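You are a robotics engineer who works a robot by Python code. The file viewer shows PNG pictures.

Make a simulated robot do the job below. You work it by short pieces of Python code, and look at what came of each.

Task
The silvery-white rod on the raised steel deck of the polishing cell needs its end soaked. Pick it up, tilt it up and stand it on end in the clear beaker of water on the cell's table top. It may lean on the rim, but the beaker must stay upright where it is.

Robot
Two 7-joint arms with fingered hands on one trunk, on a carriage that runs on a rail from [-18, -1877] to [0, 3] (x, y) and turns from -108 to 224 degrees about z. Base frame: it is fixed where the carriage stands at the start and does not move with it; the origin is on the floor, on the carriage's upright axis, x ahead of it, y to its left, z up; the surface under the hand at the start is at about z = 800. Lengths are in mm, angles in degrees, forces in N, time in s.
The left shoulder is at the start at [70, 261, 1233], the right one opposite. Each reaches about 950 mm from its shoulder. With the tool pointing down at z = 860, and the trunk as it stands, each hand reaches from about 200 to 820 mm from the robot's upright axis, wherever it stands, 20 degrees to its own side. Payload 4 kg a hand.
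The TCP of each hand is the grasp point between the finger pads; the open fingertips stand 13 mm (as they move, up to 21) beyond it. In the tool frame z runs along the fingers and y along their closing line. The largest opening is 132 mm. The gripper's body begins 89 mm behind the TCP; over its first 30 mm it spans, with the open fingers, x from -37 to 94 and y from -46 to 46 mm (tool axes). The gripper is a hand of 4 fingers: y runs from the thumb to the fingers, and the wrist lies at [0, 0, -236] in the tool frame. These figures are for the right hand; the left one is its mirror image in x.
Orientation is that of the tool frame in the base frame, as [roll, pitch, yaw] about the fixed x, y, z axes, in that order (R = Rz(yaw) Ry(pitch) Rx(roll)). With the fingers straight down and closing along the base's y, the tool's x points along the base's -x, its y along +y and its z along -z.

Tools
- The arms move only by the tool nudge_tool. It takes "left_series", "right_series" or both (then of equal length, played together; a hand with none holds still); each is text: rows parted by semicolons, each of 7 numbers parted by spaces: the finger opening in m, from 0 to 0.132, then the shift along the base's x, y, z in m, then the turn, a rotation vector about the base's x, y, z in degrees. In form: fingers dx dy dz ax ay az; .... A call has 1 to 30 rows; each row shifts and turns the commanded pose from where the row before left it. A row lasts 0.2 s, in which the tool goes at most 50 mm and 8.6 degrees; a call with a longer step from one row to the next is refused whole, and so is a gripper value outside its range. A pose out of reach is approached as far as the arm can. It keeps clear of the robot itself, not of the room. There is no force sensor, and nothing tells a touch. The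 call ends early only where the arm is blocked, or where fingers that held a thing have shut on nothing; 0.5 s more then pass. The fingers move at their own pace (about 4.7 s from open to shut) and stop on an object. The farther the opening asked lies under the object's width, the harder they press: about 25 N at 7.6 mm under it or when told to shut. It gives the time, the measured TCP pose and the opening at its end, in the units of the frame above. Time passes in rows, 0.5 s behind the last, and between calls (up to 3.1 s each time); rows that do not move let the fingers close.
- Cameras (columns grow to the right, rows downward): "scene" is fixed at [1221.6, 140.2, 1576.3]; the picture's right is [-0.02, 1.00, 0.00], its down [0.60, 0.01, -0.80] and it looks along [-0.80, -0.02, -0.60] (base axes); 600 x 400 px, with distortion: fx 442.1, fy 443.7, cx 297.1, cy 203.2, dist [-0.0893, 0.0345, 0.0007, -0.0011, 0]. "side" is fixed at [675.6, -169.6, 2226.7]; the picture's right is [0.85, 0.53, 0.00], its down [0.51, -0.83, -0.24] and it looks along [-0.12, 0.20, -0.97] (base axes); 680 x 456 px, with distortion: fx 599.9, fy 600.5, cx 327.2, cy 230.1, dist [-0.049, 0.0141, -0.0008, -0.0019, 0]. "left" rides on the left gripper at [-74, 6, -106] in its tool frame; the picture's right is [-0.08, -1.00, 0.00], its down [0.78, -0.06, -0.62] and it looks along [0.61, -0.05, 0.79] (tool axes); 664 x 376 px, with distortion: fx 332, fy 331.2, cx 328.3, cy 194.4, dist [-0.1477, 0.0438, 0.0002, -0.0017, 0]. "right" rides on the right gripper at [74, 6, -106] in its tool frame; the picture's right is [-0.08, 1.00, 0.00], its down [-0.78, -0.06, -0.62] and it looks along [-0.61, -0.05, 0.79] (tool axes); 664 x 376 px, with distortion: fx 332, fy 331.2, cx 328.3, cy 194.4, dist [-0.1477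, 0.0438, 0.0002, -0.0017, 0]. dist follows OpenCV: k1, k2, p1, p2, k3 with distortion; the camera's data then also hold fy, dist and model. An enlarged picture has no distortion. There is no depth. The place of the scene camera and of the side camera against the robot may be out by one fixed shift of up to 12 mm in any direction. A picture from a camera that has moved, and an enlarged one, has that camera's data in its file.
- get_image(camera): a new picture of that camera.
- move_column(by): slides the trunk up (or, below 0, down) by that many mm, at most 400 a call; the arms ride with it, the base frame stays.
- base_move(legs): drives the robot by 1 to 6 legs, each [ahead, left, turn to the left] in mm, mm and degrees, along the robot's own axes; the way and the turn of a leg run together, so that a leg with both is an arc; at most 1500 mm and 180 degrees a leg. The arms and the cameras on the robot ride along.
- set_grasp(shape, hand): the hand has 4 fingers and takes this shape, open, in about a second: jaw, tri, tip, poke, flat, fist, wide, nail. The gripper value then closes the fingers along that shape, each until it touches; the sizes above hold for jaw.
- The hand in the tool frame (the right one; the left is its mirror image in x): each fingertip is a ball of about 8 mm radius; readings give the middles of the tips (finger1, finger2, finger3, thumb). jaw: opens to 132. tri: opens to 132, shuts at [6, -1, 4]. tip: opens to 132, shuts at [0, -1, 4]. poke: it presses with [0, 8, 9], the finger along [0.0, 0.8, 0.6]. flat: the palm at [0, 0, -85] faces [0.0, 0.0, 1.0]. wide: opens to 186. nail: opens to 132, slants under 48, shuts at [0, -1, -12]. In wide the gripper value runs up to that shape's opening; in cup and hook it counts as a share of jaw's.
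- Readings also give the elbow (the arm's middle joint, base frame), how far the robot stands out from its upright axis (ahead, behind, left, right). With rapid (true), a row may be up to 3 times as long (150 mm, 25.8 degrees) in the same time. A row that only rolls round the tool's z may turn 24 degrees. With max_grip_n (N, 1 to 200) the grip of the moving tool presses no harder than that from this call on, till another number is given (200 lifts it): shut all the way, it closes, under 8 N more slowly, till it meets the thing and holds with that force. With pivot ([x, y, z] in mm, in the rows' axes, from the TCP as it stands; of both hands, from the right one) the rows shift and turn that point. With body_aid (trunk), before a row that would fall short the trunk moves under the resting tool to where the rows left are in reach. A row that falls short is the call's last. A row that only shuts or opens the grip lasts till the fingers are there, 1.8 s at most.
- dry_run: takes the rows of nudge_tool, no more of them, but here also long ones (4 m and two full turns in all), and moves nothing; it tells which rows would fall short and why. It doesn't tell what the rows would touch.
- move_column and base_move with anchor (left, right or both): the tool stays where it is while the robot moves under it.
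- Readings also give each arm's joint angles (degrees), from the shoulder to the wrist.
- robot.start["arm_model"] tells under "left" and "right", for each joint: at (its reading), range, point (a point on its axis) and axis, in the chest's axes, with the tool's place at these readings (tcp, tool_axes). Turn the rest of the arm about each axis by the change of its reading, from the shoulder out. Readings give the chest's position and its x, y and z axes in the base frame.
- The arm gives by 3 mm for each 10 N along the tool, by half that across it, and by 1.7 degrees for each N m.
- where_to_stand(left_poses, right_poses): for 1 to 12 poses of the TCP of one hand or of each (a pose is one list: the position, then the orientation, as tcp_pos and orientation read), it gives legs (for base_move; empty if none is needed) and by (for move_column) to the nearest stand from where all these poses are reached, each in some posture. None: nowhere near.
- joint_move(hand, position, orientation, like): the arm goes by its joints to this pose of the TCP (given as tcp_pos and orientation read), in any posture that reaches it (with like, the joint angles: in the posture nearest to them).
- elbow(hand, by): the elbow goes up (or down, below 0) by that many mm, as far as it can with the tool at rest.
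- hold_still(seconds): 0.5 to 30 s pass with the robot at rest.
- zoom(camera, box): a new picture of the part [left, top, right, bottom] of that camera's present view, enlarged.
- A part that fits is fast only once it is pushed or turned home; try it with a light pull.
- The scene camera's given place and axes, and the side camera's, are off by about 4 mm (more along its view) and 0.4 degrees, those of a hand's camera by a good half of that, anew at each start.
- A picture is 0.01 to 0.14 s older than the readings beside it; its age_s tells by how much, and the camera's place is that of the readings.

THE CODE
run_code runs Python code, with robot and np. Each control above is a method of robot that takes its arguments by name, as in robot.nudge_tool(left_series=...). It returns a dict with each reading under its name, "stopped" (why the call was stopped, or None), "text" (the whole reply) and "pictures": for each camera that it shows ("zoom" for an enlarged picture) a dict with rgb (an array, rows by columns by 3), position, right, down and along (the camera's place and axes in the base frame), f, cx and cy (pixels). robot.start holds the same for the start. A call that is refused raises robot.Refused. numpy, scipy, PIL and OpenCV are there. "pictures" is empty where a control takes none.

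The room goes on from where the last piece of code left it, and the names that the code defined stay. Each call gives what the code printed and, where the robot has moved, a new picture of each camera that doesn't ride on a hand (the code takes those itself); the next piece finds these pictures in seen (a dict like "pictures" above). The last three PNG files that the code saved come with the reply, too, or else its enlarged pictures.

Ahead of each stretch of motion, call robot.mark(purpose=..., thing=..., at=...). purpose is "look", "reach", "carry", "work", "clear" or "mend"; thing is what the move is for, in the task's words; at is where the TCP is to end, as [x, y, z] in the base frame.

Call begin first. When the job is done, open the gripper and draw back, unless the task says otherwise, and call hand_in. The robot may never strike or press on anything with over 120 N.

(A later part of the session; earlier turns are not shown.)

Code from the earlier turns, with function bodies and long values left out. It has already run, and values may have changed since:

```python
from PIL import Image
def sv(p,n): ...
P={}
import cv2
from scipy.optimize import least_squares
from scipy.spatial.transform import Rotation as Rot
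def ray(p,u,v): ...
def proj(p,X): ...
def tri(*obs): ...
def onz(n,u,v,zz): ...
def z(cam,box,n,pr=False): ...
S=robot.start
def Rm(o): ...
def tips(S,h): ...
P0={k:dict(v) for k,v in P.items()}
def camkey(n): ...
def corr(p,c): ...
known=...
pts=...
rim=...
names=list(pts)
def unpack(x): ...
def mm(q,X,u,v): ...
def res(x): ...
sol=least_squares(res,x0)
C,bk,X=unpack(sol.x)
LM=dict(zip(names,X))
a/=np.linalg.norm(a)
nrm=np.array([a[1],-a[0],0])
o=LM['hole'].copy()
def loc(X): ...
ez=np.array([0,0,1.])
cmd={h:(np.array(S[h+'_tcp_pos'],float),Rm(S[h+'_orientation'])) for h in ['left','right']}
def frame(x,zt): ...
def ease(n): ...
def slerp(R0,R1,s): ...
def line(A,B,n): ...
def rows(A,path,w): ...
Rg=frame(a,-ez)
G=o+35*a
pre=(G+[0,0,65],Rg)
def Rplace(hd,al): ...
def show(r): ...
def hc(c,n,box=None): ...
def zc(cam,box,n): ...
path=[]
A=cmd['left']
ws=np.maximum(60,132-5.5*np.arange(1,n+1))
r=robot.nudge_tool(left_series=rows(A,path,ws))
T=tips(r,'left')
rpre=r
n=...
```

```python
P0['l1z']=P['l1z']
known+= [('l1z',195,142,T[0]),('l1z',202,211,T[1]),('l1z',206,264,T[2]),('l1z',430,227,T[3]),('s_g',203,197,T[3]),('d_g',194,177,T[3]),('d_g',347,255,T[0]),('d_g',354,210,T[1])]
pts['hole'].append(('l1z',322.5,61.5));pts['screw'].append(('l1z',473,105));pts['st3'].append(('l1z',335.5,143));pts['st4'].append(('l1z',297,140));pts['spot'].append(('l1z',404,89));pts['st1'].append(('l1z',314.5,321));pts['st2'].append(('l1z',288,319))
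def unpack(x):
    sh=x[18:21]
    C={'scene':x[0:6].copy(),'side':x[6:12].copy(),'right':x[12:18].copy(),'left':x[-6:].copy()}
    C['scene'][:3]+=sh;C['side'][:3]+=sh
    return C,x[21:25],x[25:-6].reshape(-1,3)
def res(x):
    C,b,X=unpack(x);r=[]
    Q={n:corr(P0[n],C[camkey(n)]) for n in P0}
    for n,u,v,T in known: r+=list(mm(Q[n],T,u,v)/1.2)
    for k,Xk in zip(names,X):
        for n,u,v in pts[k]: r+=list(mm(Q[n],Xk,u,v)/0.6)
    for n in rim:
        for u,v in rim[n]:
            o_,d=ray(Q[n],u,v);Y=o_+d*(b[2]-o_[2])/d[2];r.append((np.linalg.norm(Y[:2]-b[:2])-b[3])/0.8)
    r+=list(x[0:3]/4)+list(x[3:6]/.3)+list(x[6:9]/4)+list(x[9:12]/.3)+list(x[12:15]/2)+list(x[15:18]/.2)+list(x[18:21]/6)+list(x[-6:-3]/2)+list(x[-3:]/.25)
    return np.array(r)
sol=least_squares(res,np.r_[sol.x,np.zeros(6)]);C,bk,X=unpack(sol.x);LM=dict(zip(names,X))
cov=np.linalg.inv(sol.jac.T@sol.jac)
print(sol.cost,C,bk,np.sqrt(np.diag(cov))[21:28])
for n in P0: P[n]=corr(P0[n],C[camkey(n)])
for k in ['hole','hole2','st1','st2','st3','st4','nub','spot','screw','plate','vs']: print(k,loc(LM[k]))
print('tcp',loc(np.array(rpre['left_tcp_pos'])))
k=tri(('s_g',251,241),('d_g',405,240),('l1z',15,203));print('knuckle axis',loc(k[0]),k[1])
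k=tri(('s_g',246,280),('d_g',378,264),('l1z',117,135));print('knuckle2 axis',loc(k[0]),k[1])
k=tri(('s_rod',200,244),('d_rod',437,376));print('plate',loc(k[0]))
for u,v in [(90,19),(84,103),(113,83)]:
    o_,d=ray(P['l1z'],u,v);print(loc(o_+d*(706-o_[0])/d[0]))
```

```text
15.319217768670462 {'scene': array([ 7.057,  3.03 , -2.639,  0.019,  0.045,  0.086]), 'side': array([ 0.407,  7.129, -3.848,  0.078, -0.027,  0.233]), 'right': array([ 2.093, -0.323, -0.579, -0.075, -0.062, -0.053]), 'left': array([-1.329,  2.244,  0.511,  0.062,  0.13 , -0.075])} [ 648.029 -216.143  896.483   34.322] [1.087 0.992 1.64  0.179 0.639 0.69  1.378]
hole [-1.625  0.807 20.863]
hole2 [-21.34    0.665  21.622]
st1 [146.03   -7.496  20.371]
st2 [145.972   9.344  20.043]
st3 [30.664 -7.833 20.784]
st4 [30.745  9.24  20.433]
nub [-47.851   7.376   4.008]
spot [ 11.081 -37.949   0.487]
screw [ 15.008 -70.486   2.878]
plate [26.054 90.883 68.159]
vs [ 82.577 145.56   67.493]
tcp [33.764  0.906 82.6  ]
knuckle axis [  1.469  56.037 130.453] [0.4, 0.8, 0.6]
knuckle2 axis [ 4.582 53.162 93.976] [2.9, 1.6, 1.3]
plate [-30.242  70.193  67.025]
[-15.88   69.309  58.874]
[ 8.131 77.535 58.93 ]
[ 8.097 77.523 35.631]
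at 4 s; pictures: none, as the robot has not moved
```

```python
A=cmd['left'];G=A[0].copy();G[2]=965.8
robot.mark(purpose='reach',thing='silvery-white rod',at=[float(v) for v in G.round(1)])
path=line(A,(G,Rg),6);ws=[57,54,51,48,48,48]
path+=[path[-1]]*2;ws+=[48,22]
r=robot.nudge_tool(left_series=rows(A,path,ws));cmd['left']=path[-1];show(r)
hc('left','l2');zc('scene',[375,220,505,310],'s_g2');zc('side',[400,100,510,200],'d_g2')
```

```text
stopped None
time 6.5
left_tcp_pos [625.7, 376.2, 982.0]
left_orientation [178.6, 0.3, 108.9]
left_width 19.9
left_fingertips [[-23.6, 13.3, 2.6], [0.3, 16.1, 2.1], [23.0, 13.9, 2.6], [0.0, -13.8, 1.6]]
left_joint angles [92.8, 50.8, -97.9, 72.8, -87.1, 84.0, -139.3]
left_elbow [328.8, 529.6, 1241.2]
right_tcp_pos [659.2, -104.2, 1145.1]
right_elbow [439.0, -326.0, 1244.4]
chest position [-4.4, -2.1, 1234.7]
at 6 s; pictures: scene, side, l2.png, s_g2.png, d_g2.png
```

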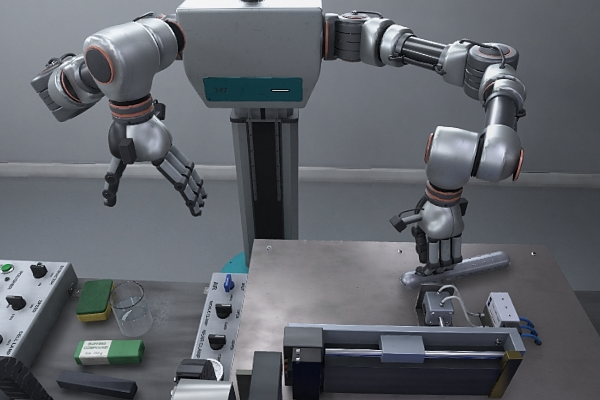

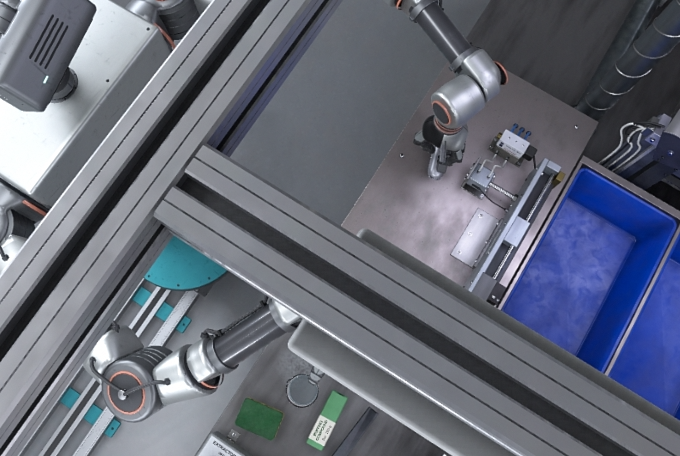

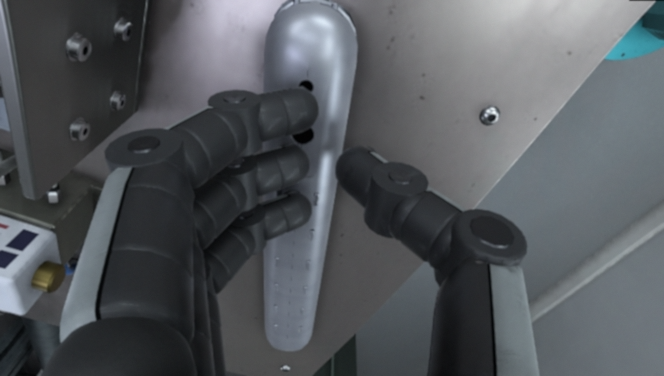

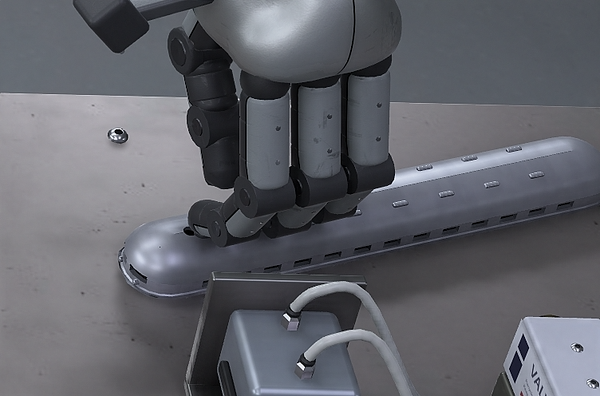

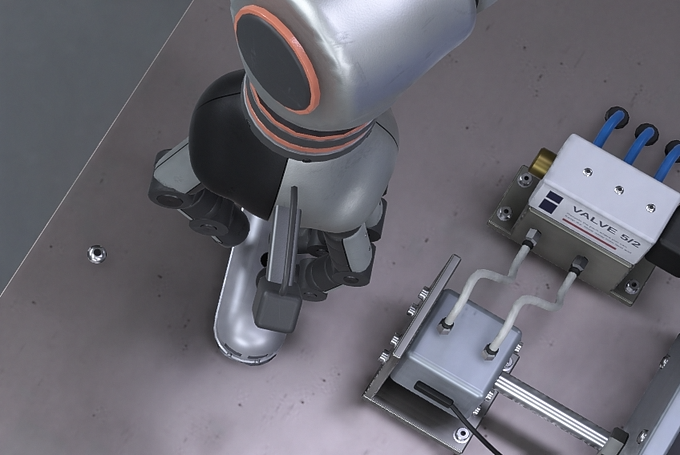

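```python
rfail=r
print(r['text'])
print([loc(t) for t in tips(r,'left')])
P['l2c']=corr(P['l2'],C['left'])
print('nub',loc(tri(('s_g2',136,284),('d_g2',259,362))[0]))
print('st1',loc(onz('s_g2',514,149,970.3)),'st2',loc(onz('s_g2',536,174,970.3)))
print('hole2',loc(onz('l2c',307,86,971.5)),'hole',loc(onz('l2c',304,133,971)),'screw',loc(onz('l2c',491,116,953)))
zc('scene',[440,235,530,295],'s_g3');hc('left','l2z',[200,0,440,260]);zc('scene',[395,245,470,295],'s_g4')
```

```text
time: 6.5
left_tcp_pos: [625.7, 376.2, 982.0]
left_orientation: [178.6, 0.3, 108.9]
left_width: 19.9
left_shape: jaw
left_fingertips: [[-23.6, 13.3, 2.6], [0.3, 16.1, 2.1], [23.0, 13.9, 2.6], [0.0, -13.8, 1.6]]
left_joint angles: [92.8, 50.8, -97.9, 72.8, -87.1, 84.0, -139.3]
left_elbow: [328.8, 529.6, 1241.2]
right_tcp_pos: [659.2, -104.2, 1145.1]
right_orientation: [179.8, 0.3, 180.0]
right_width: 132.0
right_shape: jaw
right_fingertips: [[22.4, 74.2, 4.9], [0.0, 74.4, 4.8], [-22.1, 74.2, 5.6], [-0.1, -75.7, 3.7]]
right_joint angles: [89.2, 14.2, -64.0, 78.3, 83.5, -115.1, -27.5]
right_elbow: [439.0, -326.0, 1244.4]
left joints allow a turn about the tool's z of: [30.0, -310.0]
trunk travel left (down, up): [-710.0, 230.0]
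robot x, y, heading: [2.1, 1.1, 0.4]
stands out: [706.0, 219.0, 599.0, 2088.0]
chest position: [-4.4, -2.1, 1234.7]
chest axes: [[1.0, 0.0, 0.0032], [0.0, 1.0, 0.0018], [-0.0032, -0.0018, 1.0]]
[array([ 8.38 , 14.184, 29.849]), array([32.282, 16.975, 30.292]), array([54.979, 14.791, 29.62 ]), array([ 31.986, -12.929,  30.063])]
nub [-23.145  18.092   3.946]
st1 [171.541   9.097  20.3  ] st2 [170.694  25.777  20.3  ]
hole2 [ 3.562  9.419 21.5  ] hole [22.995  9.843 21.   ] screw [ 15.392 -72.176   3.   ]
at 6 s; pictures: s_g3.png, l2z.png, s_g4.png
```

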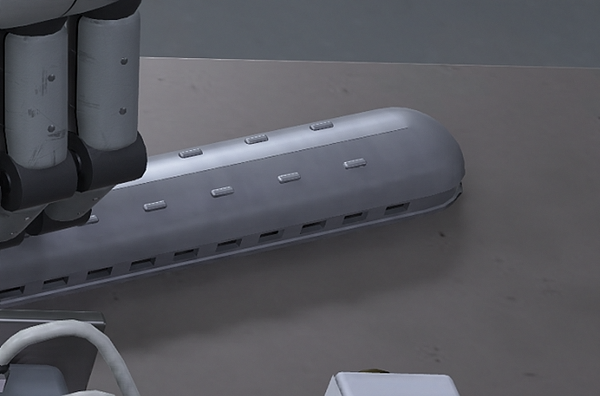

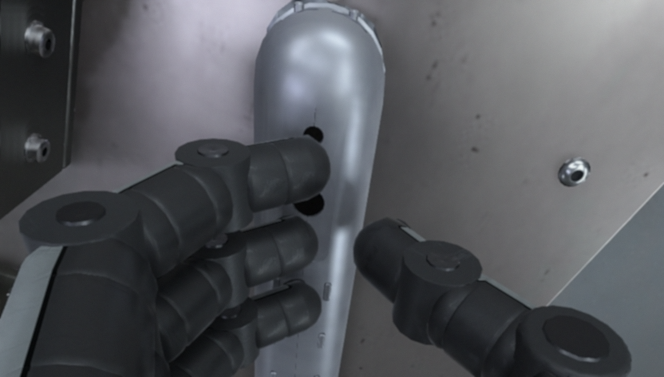

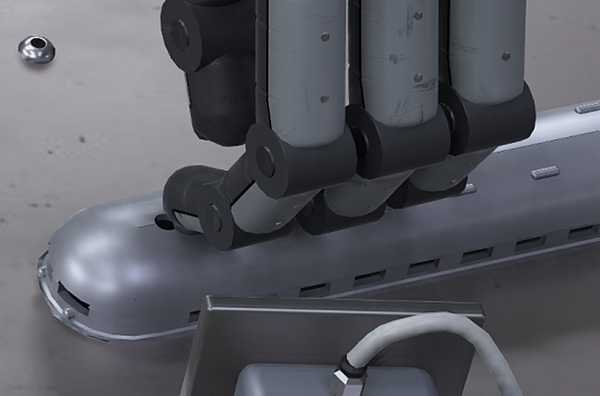

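```python
A=cmd['left']
a2=a*148.1+nrm*6.6;a2/=np.linalg.norm(a2);Rg2=frame(a2,-ez)
G2=o+58*a+12.4*nrm+np.array([-1.2,0.9,0]);G2[2]=966
robot.mark(purpose='mend',thing='silvery-white rod',at=[float(G2[0]),float(G2[1]),998.])
path=[]
for dz,s in zip([7,17,26,31,32,32,32,32],[0,0,0.05,0.22,0.48,0.74,0.93,1]):
    p=A[0]+(G2-A[0])*s;p[2]=A[0][2]+dz;path.append((p,slerp(A[1],Rg2,s)))
r=robot.nudge_tool(left_series=rows(A,path,[22,22,22,54,54,54,54,54]));cmd['left']=path[-1];show(r)
hc('left','l3');zc('scene',[385,220,525,310],'s_g5');zc('side',[400,80,520,200],'d_g5')
```

```text
stopped None
time 8.6
left_tcp_pos [626.4, 404.5, 998.7]
left_orientation [179.9, 0.0, 106.6]
left_width 53.6
left_fingertips [[-23.2, 34.7, 6.0], [0.1, 36.1, 5.2], [23.1, 34.6, 5.1], [0.3, -37.3, 4.2]]
left_joint angles [94.1, 52.3, -97.0, 70.1, -86.4, 87.1, -145.9]
left_elbow [319.6, 537.0, 1247.5]
right_tcp_pos [662.3, -103.2, 1142.4]
right_elbow [439.0, -326.0, 1244.4]
chest position [-0.7, 1.1, 1234.4]
at 9 s; pictures: scene, side, l3.png, s_g5.png, d_g5.png
```

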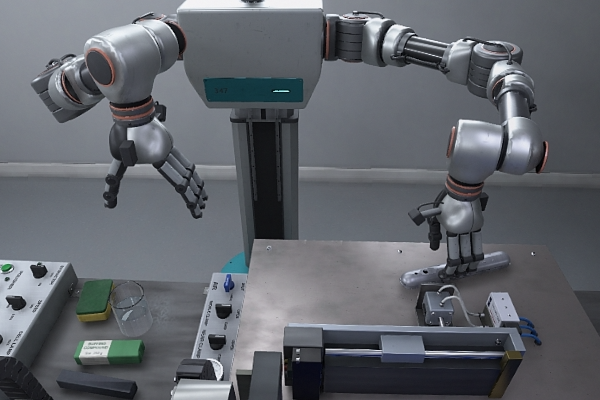

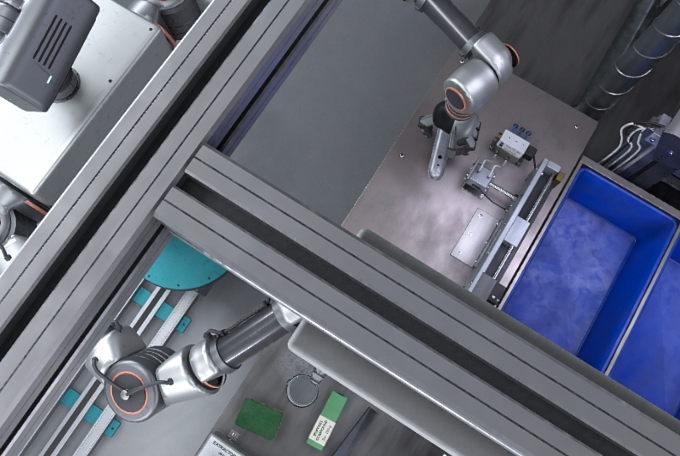

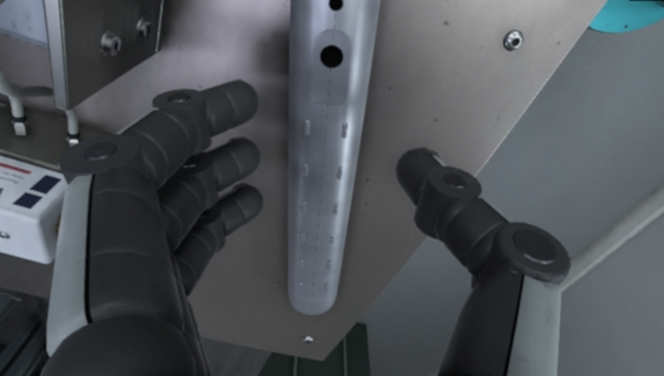

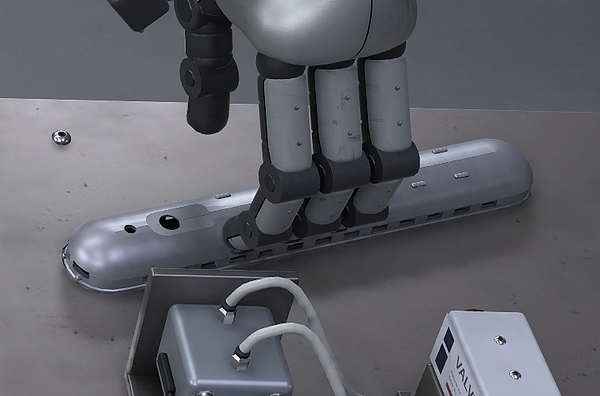

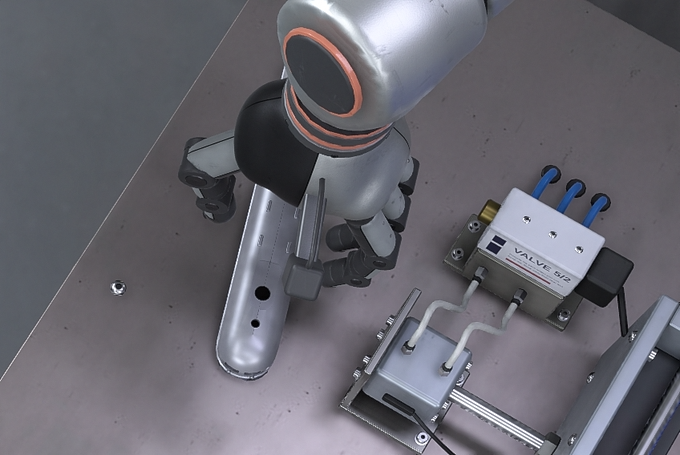

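```python
def tool(X,r): return (np.array(X)-r['left_tcp_pos'])@Rm(r['left_orientation'])
P['l3c']=corr(P['l3'],C['left'])
H=tri(('s_g5',169,222),('d_g5',262.5,293),('l3c',332,56));print(H,tool(H[0],r))
print(tool(onz('l3c',332,56,971),r))
print(tool(onz('s_g5',440,150,970.3),r),tool(onz('s_g5',461,175,970.3),r))
print(tool(onz('l3c',345,130,970.5),r),tool(onz('l3c',307,127,970.5),r),tool(onz('l3c',327,287,970.5),r),tool(onz('l3c',302,285,970.5),r))
print(tool(onz('d_g5',480,214,985),r))
```

```text
(array([638.208, 371.703, 969.913]), [0.3, 0.9, 1.1]) [-34.804   1.896  28.79 ]
[-35.533   0.953  27.702]
[113.128  -6.405  28.389] [112.486  10.947  28.419]
[-3.207 -7.493 28.187] [-3.422  9.498 28.217] [112.424  -7.9    28.186] [111.495   8.768  28.215]
[ 41.469 113.411  13.898]
at 9 s; pictures: none, as the robot has not moved
```

```python
A=cmd['left'];G2=A[0]+1.8*Rg2[:,1]+[0,0,-32.8]
robot.mark(purpose='reach',thing='silvery-white rod',at=[float(v) for v in G2.round(1)])
path=line(A,(G2,Rg2),5)
r=robot.nudge_tool(left_series=rows(A,path,54));cmd['left']=path[-1];show(r)
hc('left','l4');zc('scene',[385,220,525,310],'s_g6')
```

```text
stopped None
time 10.0
left_tcp_pos [628.9, 406.4, 965.2]
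left_orientation [179.9, 0.0, 106.6]
left_width 53.6
left_fingertips [[-23.2, 34.7, 6.0], [0.1, 36.1, 5.2], [23.1, 34.6, 5.1], [0.3, -37.3, 4.2]]
left_joint angles [91.0, 51.9, -97.3, 69.3, -87.1, 84.0, -146.2]
left_elbow [322.1, 536.0, 1234.2]
right_tcp_pos [662.4, -103.2, 1142.2]
right_elbow [439.0, -326.0, 1244.4]
chest position [-0.6, 1.1, 1234.4]
at 10 s; pictures: scene, side, l4.png, s_g6.png
```

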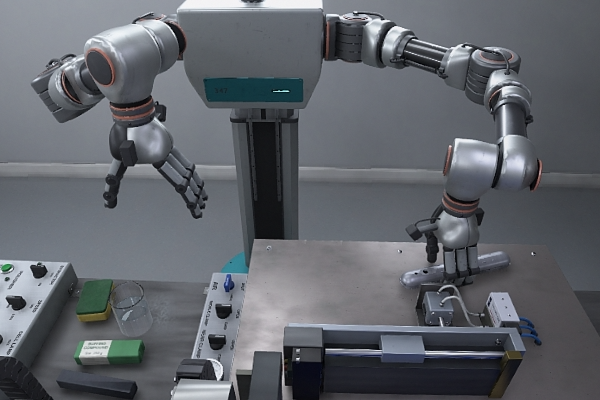

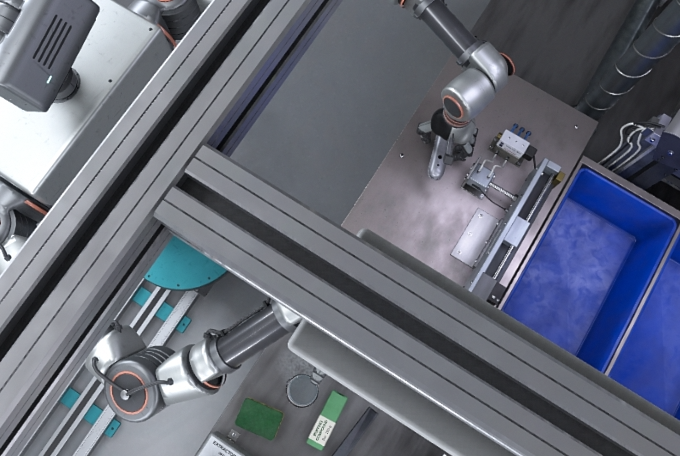

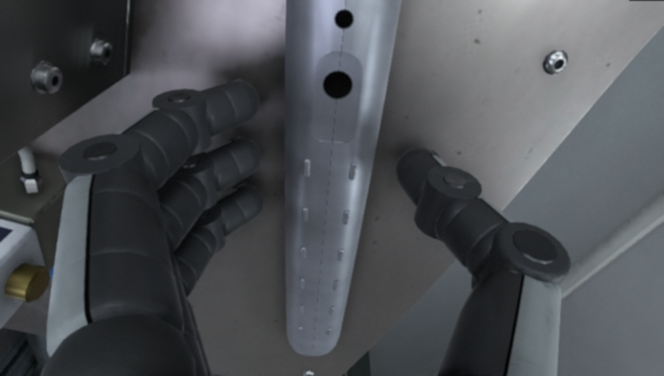

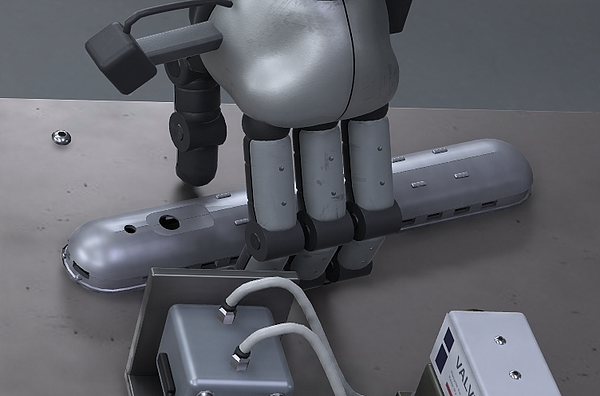

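```python
r=robot.nudge_tool(left_series='0.0 0 0 0 0 0 0',max_grip_n=18);show(r);rgr=r
hc('left','l5');zc('scene',[385,220,525,310],'s_g7')
```

```text
stopped None
time 11.9
left_tcp_pos [627.9, 404.3, 966.6]
left_orientation [179.9, 0.0, 106.6]
left_width 29.8
left_fingertips [[-22.9, 21.7, 5.2], [-0.4, 21.6, 5.3], [23.0, 22.3, 5.6], [-0.4, -23.8, 3.1]]
left_joint angles [91.0, 52.0, -97.3, 69.4, -87.1, 84.0, -146.1]
left_elbow [324.5, 537.5, 1237.3]
right_tcp_pos [662.0, -103.3, 1142.3]
right_elbow [439.0, -326.0, 1244.4]
chest position [-1.0, 0.9, 1234.5]
at 12 s; pictures: scene, side, l5.png, s_g7.png
```

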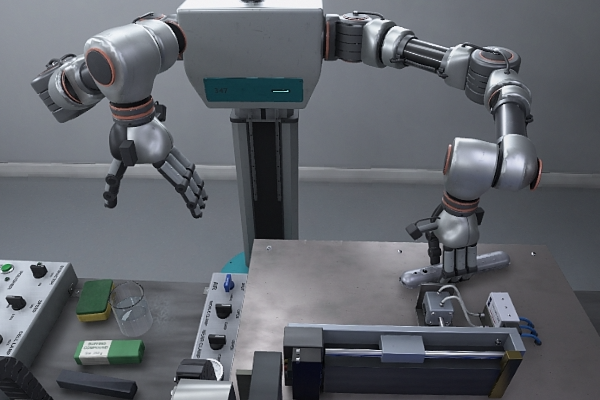

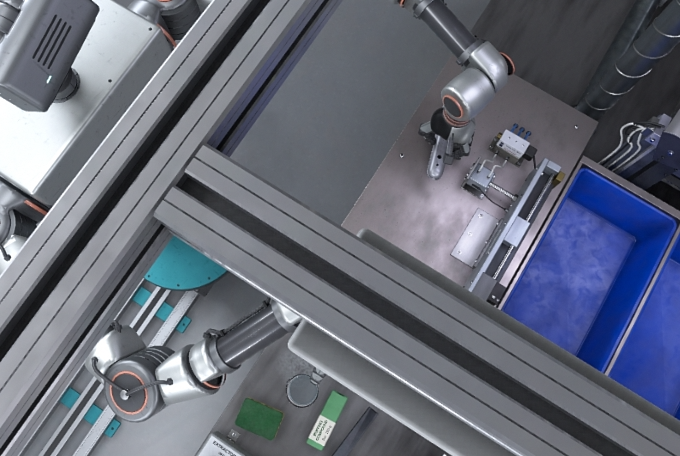

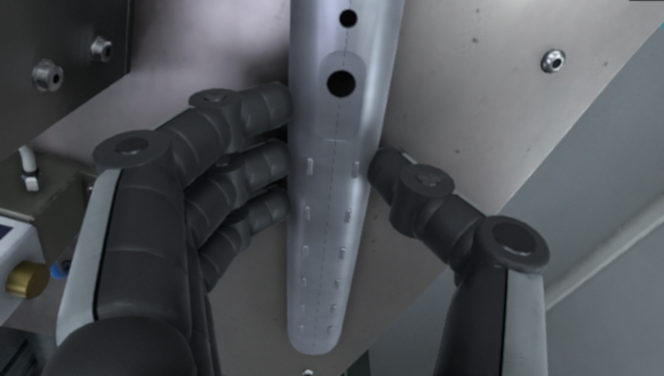

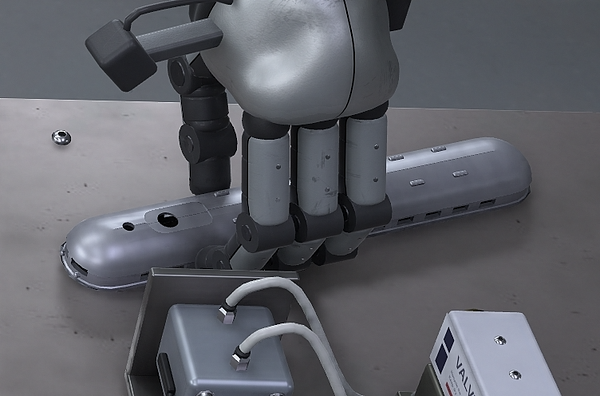

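```python
A=cmd['left']
up=(A[0]+[-3,-8,80],A[1])
Rr=(np.array([525,-385,1155.]),Rot.from_euler('z',28,degrees=True).as_matrix()@cmd['right'][1])
for hd in [-46,-52,-58]:
    Rp,h=Rplace(hd,14)
    tip=np.array([bk[0],bk[1],803])+4*h
    fin=tip-155*Rp[:,0]-15*Rp[:,2]
    mid=(np.array([645,50,1140.]),slerp(A[1],Rp,0.55))
    path=[up,mid,(fin+[0,0,130],Rp),(fin,Rp),(fin-70*Rp[:,2]+[0,0,30],Rp)]
    print(hd,fin,fin-236*Rp[:,2])
    d=robot.dry_run(left_series=rows(cmd['left'],path,0),right_series=rows(cmd['right'],[Rr]*5,132));print(d['text'])
```

```text
-46 [ 666.746 -235.524  957.025] [ 507.676  -70.803 1014.118]
every row is in reach
left fingertips at the last pose, as now bent (base frame): [[643.0, -179.0, 1025.0], [639.0, -175.0, 1003.0], [635.0, -171.0, 980.0], [605.0, -205.0, 1003.0]]
right fingertips at the last pose, as now bent (base frame): [[468.0, -331.0, 1150.0], [489.0, -320.0, 1150.0], [509.0, -309.0, 1150.0], [559.0, -451.0, 1151.0]]
-52 [ 664.617 -237.375  957.025] [ 523.637  -56.928 1014.118]
every row is in reach
left fingertips at the last pose, as now bent (base frame): [[647.0, -179.0, 1025.0], [643.0, -174.0, 1003.0], [640.0, -170.0, 980.0], [606.0, -201.0, 1003.0]]
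right fingertips at the last pose, as now bent (base frame): [[468.0, -331.0, 1150.0], [489.0, -320.0, 1150.0], [509.0, -309.0, 1150.0], [559.0, -451.0, 1151.0]]
-58 [ 662.307 -238.992  957.025] [ 540.961  -44.798 1014.118]
every row is in reach
left fingertips at the last pose, as now bent (base frame): [[651.0, -179.0, 1025.0], [648.0, -174.0, 1003.0], [645.0, -169.0, 980.0], [608.0, -197.0, 1003.0]]
right fingertips at the last pose, as now bent (base frame): [[468.0, -331.0, 1150.0], [489.0, -320.0, 1150.0], [509.0, -309.0, 1150.0], [559.0, -451.0, 1151.0]]
at 12 s; pictures: scene, side
```

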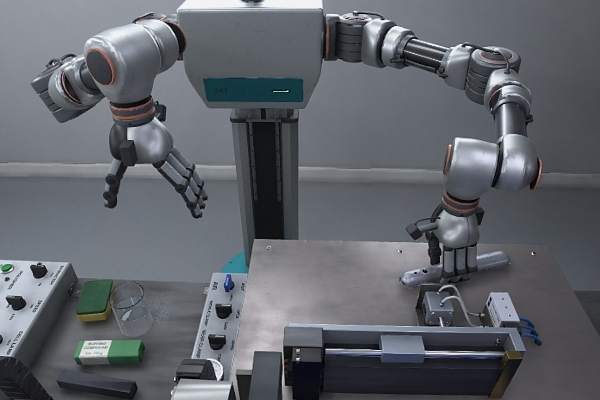

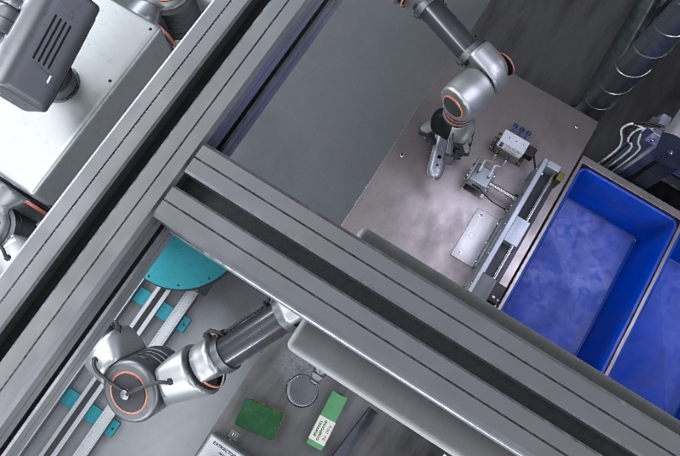

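```python
HD=-48
Rp,h=Rplace(HD,14)
fin=np.array([bk[0],bk[1],803])+4*h-155*Rp[:,0]-15*Rp[:,2]
robot.mark(purpose='carry',thing='silvery-white rod',at=[float(v) for v in fin.round(1)])
A=cmd['left'];up=(A[0]+[-2,-2,55],A[1])
path=line(A,up,6)
r=robot.nudge_tool(left_series=rows(A,path,0));cmd['left']=path[-1];show(r)
hc('left','l6');zc('scene',[385,195,535,295],'s_g8')
```

```text
stopped stopped in row 5 (left hand): the held thing left the tool; the commanded pose is now the measured one
time 13.1
left_tcp_pos [627.7, 404.3, 1008.1]
left_orientation [179.8, 0.0, 106.6]
left_width 9.7
left_fingertips [[-22.7, 9.2, 5.0], [-0.1, 11.5, 5.1], [23.2, 13.1, 5.3], [0.1, -12.0, 1.6]]
left_joint angles [96.1, 52.2, -98.5, 70.1, -85.2, 87.6, -145.9]
left_elbow [322.3, 535.8, 1255.3]
right_tcp_pos [662.0, -103.3, 1142.5]
right_elbow [435.3, -326.7, 1241.0]
chest position [-0.7, -0.6, 1232.3]
at 13 s; pictures: scene, side, l6.png, s_g8.png
```

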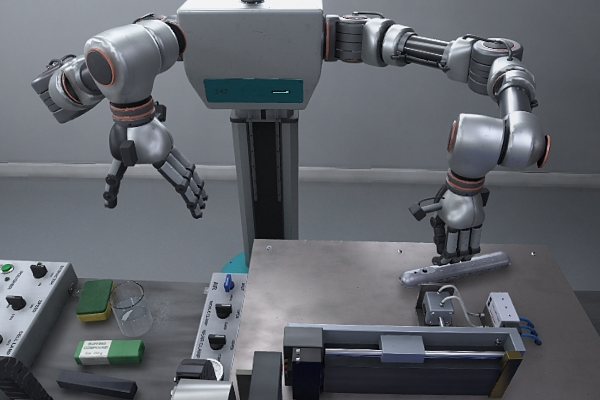

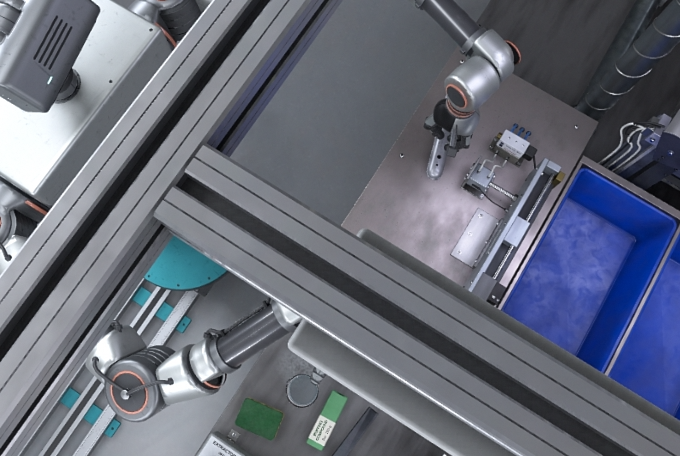

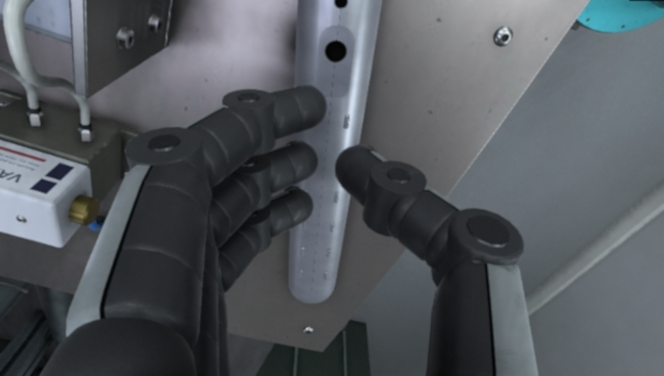

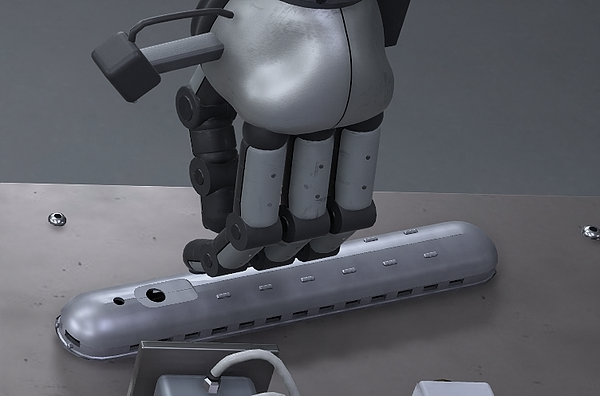

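```python
r6=r
cmd['left']=(np.array(r['left_tcp_pos']),Rm(r['left_orientation']))
for n in ['l4','l5','l6']: P[n+'c']=corr(P[n],C['left'])
print('screw',tri(('l6c',503,36),('l4c',556,62),('l3c',514,41),('l1z',473,105)),LM['screw'])
print('spot',tri(('l4c',477,41),('l1z',404,89),('l3c',448,22),('s_e1',272,78)))
print('hole',tool(onz('l6c',336,51,971),r),tool(onz('s_g8',155,295,971),r))
print('st',tool(onz('s_g8',410,232,970.3),r),tool(onz('s_g8',431,255,970.3),r))
hc('left','l6z',[230,0,430,330]);zc('side',[410,80,480,190],'d_g8');zc('scene',[395,262,430,292],'s_e3')
```

```text
screw (array([562.914, 337.209, 952.128]), [0.7, 0.2, 1.1, 0.5]) [563.74  337.02  952.878]
spot (array([595.063, 343.542, 950.464]), [0.2, 0.9, 1.6, 0.7])
hole [-34.073  -1.157  37.096] [-35.247  -0.383  37.099]
st [112.867  -7.065  37.776] [113.065  10.245  37.836]
at 13 s; pictures: l6z.png, d_g8.png, s_e3.png
```

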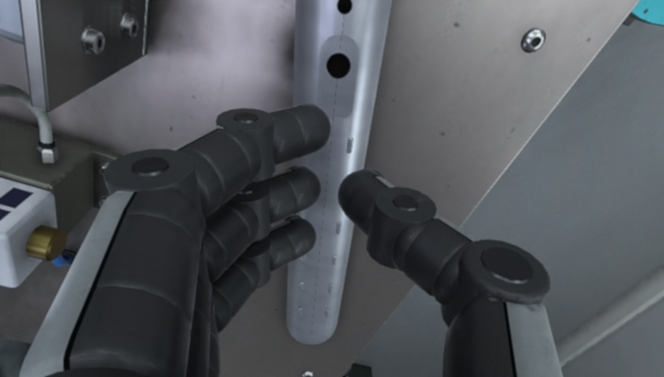

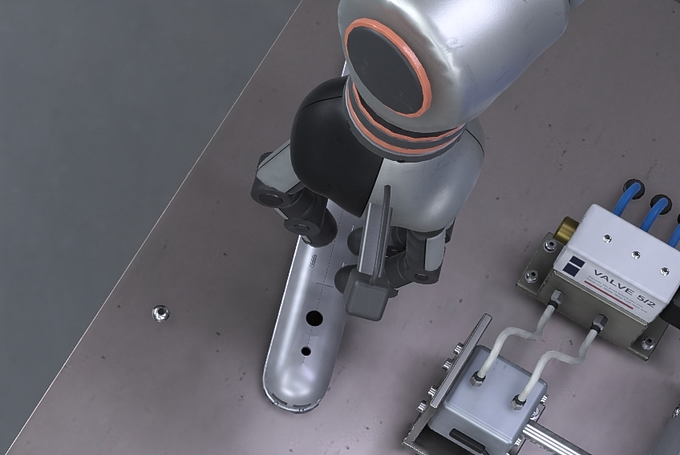

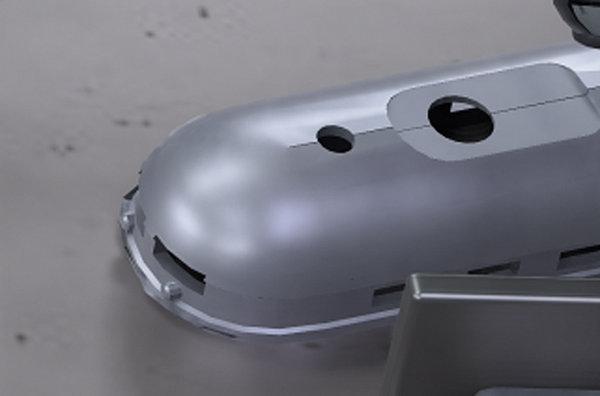

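```python
A=cmd['left']
a3=A[1]@np.array([147.7,2.4,0]);a3[2]=0;a3/=np.linalg.norm(a3)
Rrod=frame(a3,-ez);Rg3=Rrod@Rot.from_euler('x',-2.5,degrees=True).as_matrix()
G3=A[0]+A[1]@np.array([17.3,0.6,0]);G3[2]=961.8
robot.mark(purpose='mend',thing='silvery-white rod',at=[float(v) for v in G3.round(1)])
path=[]
for s,sz in zip([.07,.25,.48,.7,.88,.97,1,1,1,1,1],[.01,.05,.11,.19,.29,.41,.56,.72,.86,.96,1]):
    p=A[0]+(G3-A[0])*s;p[2]=A[0][2]+(G3[2]-A[0][2])*sz;path.append((p,slerp(A[1],Rg3,s)))
r=robot.nudge_tool(left_series=rows(A,path,46));cmd['left']=path[-1];show(r);print(tips(r,'left'),r['chest axes'])
hc('left','l7');zc('scene',[385,220,525,310],'s_g9')
```

```text
stopped None
time 15.9
left_tcp_pos [622.3, 420.8, 965.7]
left_orientation [177.8, 0.3, 105.6]
left_width 45.1
left_fingertips [[-22.9, 30.5, 5.8], [-0.4, 29.7, 5.8], [23.6, 31.0, 5.1], [-0.3, -32.2, 2.9]]
left_joint angles [92.1, 54.9, -98.8, 72.0, -87.6, 81.8, -147.4]
left_elbow [311.2, 546.8, 1234.9]
right_tcp_pos [661.2, -102.3, 1143.5]
right_elbow [435.3, -326.7, 1241.0]
chest position [-1.2, -0.9, 1232.4]
[[658.034 406.976 961.195]
 [651.213 428.432 961.047]
 [645.984 451.894 961.67 ]
 [591.503 411.867 961.568]] [[1.0, 0.0001, 0.0008], [-0.0001, 1.0, 0.0004], [-0.0008, -0.0004, 1.0]]
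at 16 s; pictures: scene, side, l7.png, s_g9.png
```

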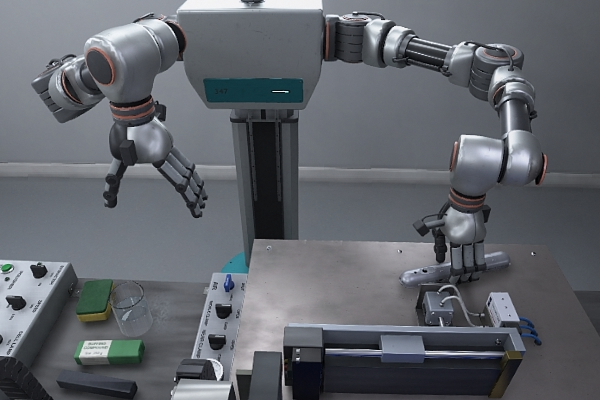

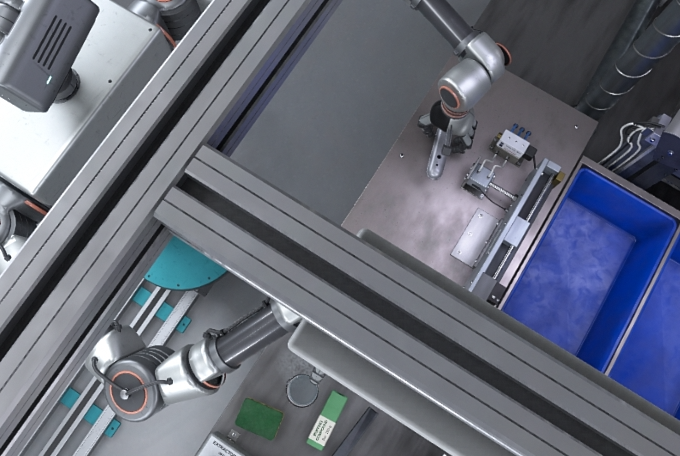

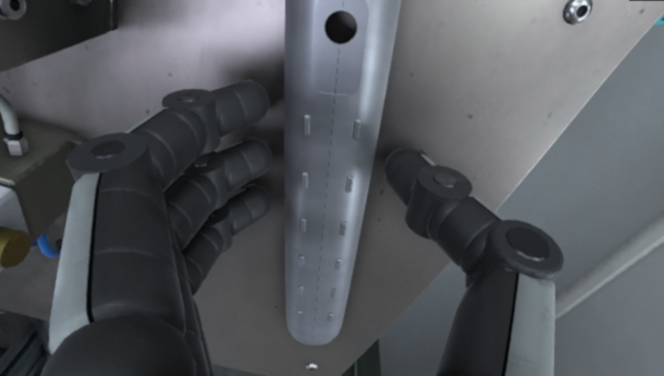

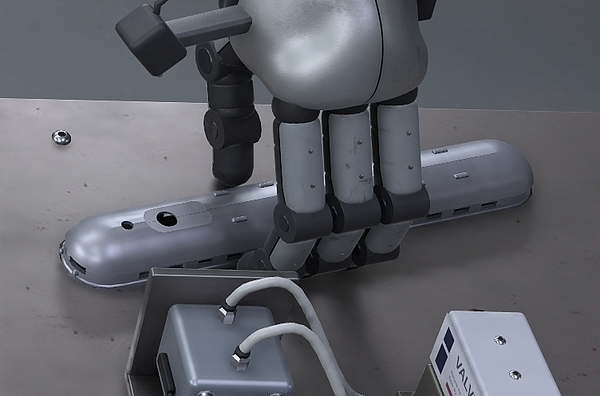

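```python
r7=r
def gam(n,g=0.55):
    Image.fromarray(np.clip((np.asarray(P[n]['rgb'])/255.)**g*255,0,255).astype(np.uint8)).save(n+'.png')
hc('left','l7a',[140,50,330,200]);gam('l7a');hc('left','l7b',[330,110,500,240]);gam('l7b');zc('scene',[425,240,495,290],'s_g10');gam('s_g10')
P['l7c']=corr(P['l7'],C['left'])
print(tri(('l7c',341,27),('s_g9',167,218)),tri(('l7c',579,11),('s_g9',61,136)))
print(tri(('l7c',408,172),('s_g9',233,167)))
```

```text
(array([635.723, 371.554, 969.613]), [0.0, 0.0]) (array([560.707, 337.882, 949.623]), [0.0, 0.0])
(array([589.547, 415.03 , 958.401]), [0.4, 0.4])
at 16 s; pictures: l7a.png, l7b.png, s_g10.png
```

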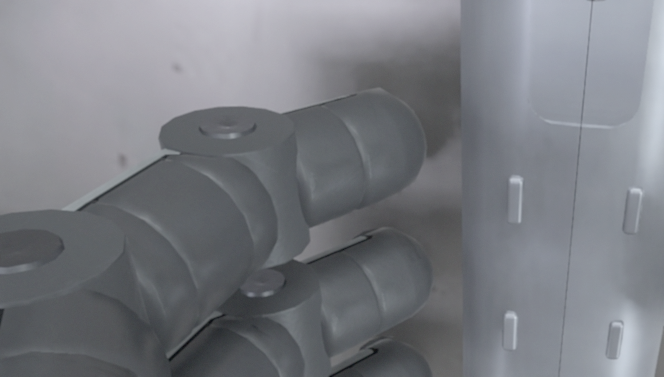

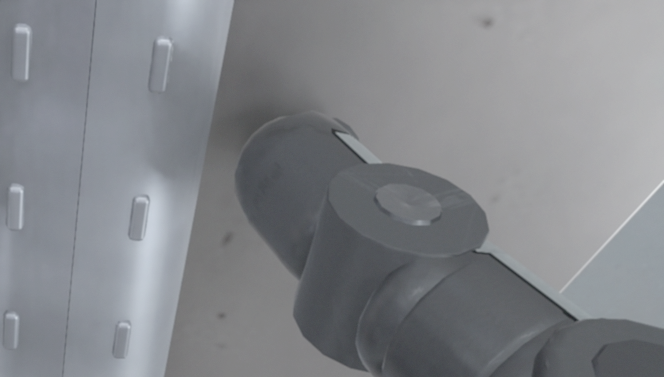

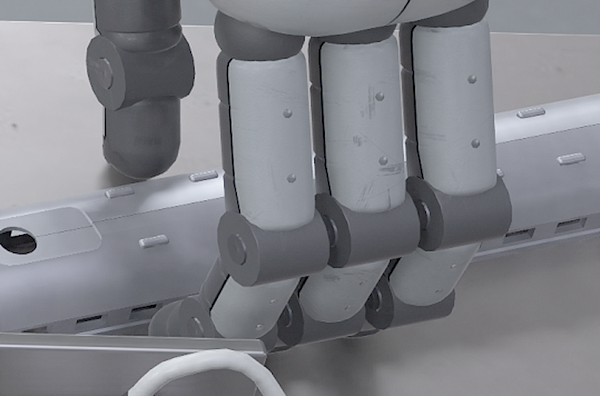

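```python
A=cmd['left'];B=(A[0]+[0,0,1.2],A[1])
robot.mark(purpose='reach',thing='silvery-white rod',at=[float(v) for v in B[0].round(1)])
r=robot.nudge_tool(left_series=rows(A,[B,B],0),max_grip_n=15);cmd['left']=B;show(r);print(tips(r,'left'),r['chest axes']);r8=r
hc('left','l8');gam('l8',.7);zc('scene',[385,220,525,310],'s_g11')
```

```text
stopped None
time 16.8
left_tcp_pos [621.2, 420.6, 965.4]
left_orientation [178.0, 0.2, 105.6]
left_width 31.2
left_fingertips [[-22.3, 21.9, 5.4], [-0.1, 24.3, 5.5], [22.8, 23.2, 5.4], [-0.3, -28.0, 4.1]]
left_joint angles [92.2, 54.9, -98.8, 72.2, -87.6, 82.0, -147.2]
left_elbow [311.2, 550.0, 1235.2]
right_tcp_pos [661.3, -102.6, 1143.5]
right_elbow [435.3, -326.7, 1241.0]
chest position [-1.1, -1.0, 1232.3]
[[648.463 405.042 960.845]
 [644.807 427.07  960.752]
 [637.586 448.83  960.733]
 [594.471 412.807 960.326]] [[1.0, 0.0, 0.0007], [0.0, 1.0, 0.0005], [-0.0007, -0.0005, 1.0]]
at 17 s; pictures: scene, side, l8.png, s_g11.png
```

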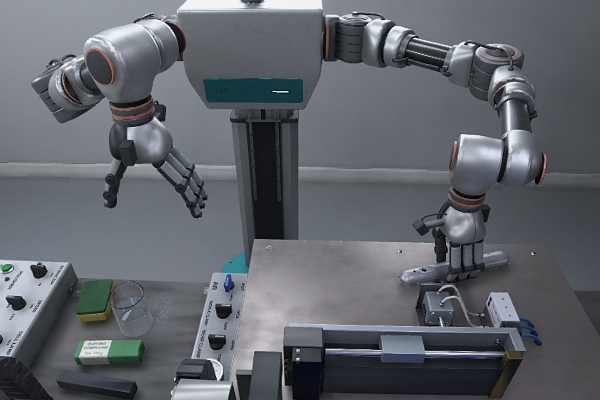

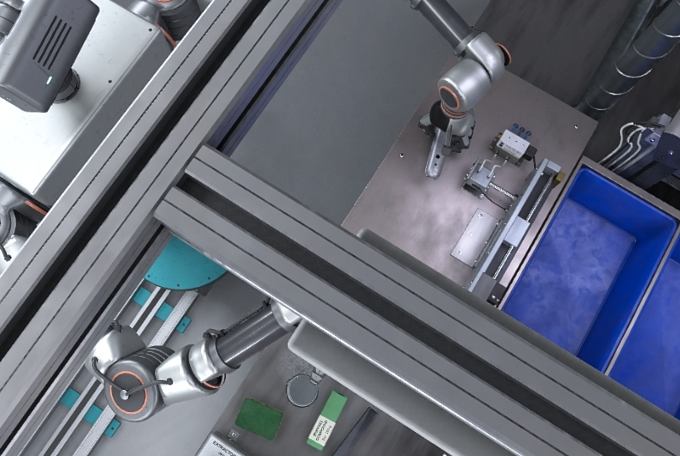

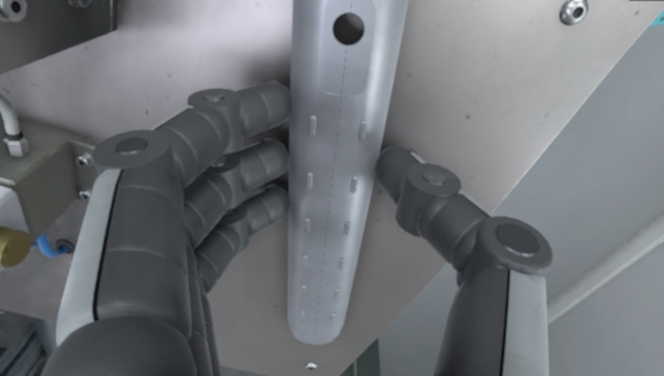

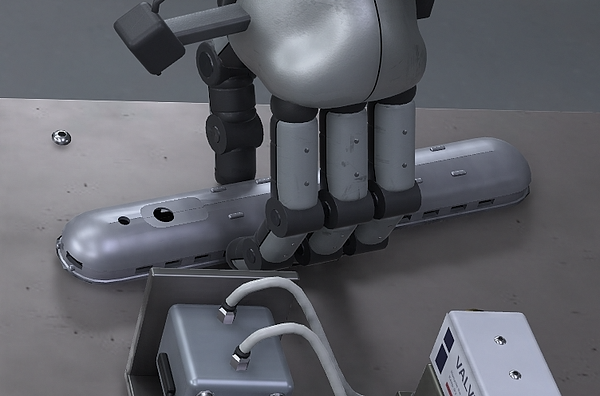

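```python
robot.mark(purpose='carry',thing='silvery-white rod',at=[float(v) for v in fin.round(1)])
A=cmd['left'];path=[(A[0]+[0,0,dz],A[1]) for dz in [0,0,1,3,6,10,15,20,24]]
r=robot.nudge_tool(left_series=rows(A,path,0));cmd['left']=path[-1];show(r);print(tips(r,'left'),r['chest axes']);r9=r
hc('left','l9');gam('l9',.7);zc('scene',[385,210,525,300],'s_g12')
```

```text
stopped stopped in row 9 (left hand): the held thing left the tool; the commanded pose is now the measured one
time 19.3
left_tcp_pos [622.2, 421.9, 986.2]
left_orientation [177.6, 0.3, 105.8]
left_width 7.1
left_fingertips [[-23.6, 10.4, 4.5], [0.2, 11.7, 4.5], [23.6, 11.1, 4.3], [-0.2, -14.5, 3.1]]
left_joint angles [94.0, 55.1, -98.0, 72.5, -87.5, 84.0, -147.1]
left_elbow [307.6, 550.3, 1244.3]
right_tcp_pos [661.9, -103.4, 1143.1]
right_elbow [435.3, -326.7, 1241.0]
chest position [0.5, -1.4, 1231.7]
[[638.811 402.052 982.263]
 [633.581 425.306 982.193]
 [626.624 447.657 982.245]
 [608.445 417.78  982.497]] [[1.0, 0.0, -0.0002], [0.0, 1.0, -0.0001], [0.0002, 0.0001, 1.0]]
at 19 s; pictures: scene, side, l9.png, s_g12.png
```

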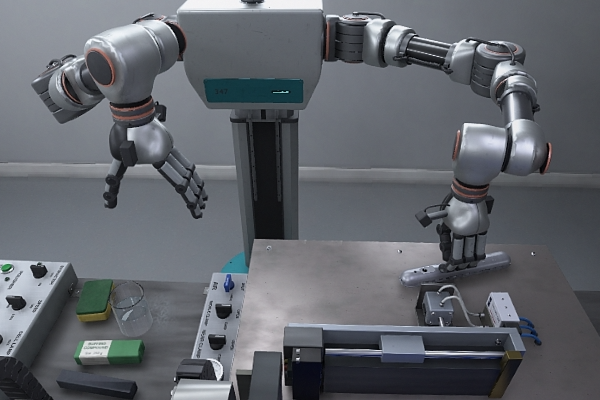

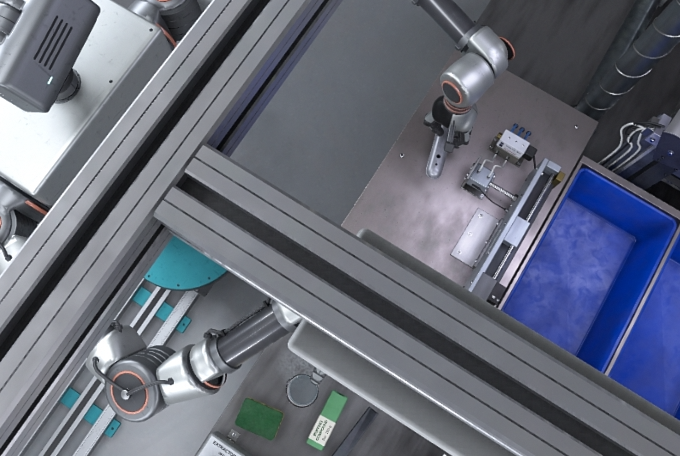

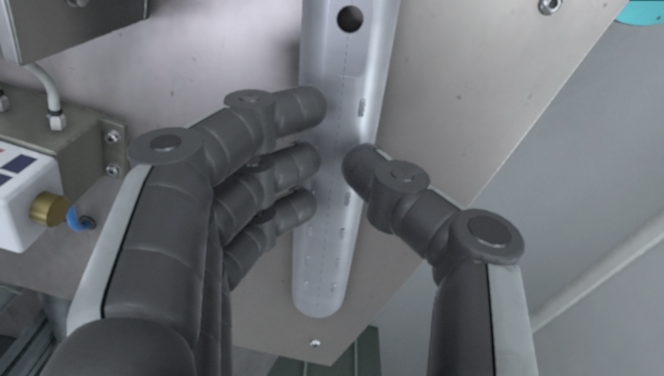

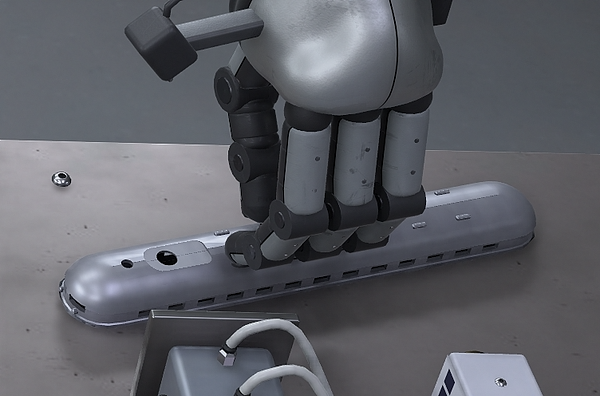

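```python
cmd['left']=(np.array(r['left_tcp_pos']),Rm(r['left_orientation']))
P['l9c']=corr(P['l9'],C['left'])
print('edge scene',[onz('s_g12',u,v,950.3)[:2] for u,v in [(2,140),(598,155)]])
print('edge side',[onz('d_g8',u,v,950.3)[:2] for u,v in [(6,453),(301,1)]])
print('edge hand',[onz('l9c',u,v,950.3)[:2] for u,v in [(621,5),(470,200),(337,362)]])
print('edge hand',[onz('l3c',u,v,950.3)[:2] for u,v in [(604,5),(490,160),(325,358)]])
print('hole',onz('s_g12',166,259,970.7),onz('l9c',350,18,970.7))
print('st',onz('s_g12',442,192,970.3),onz('s_g12',463,216,970.3))
zc('side',[370,60,490,200],'d_g9');zc('side',[300,0,520,260],'d_w')
```

```text
edge scene [array([534.197, 312.028]), array([537.794, 611.567])]
edge side [array([533.139, 224.123]), array([535.809, 541.617])]
edge hand [array([535.884, 326.408]), array([537.392, 434.226]), array([534.718, 645.519])]
edge hand [array([531.817, 306.852]), array([531.672, 395.244]), array([535.22 , 651.401])]
hole [636.27  370.649 970.7  ] [635.411 370.91  970.7  ]
st [588.142 511.723 970.3  ] [604.257 516.275 970.3  ]
at 19 s; pictures: d_g9.png, d_w.png
```

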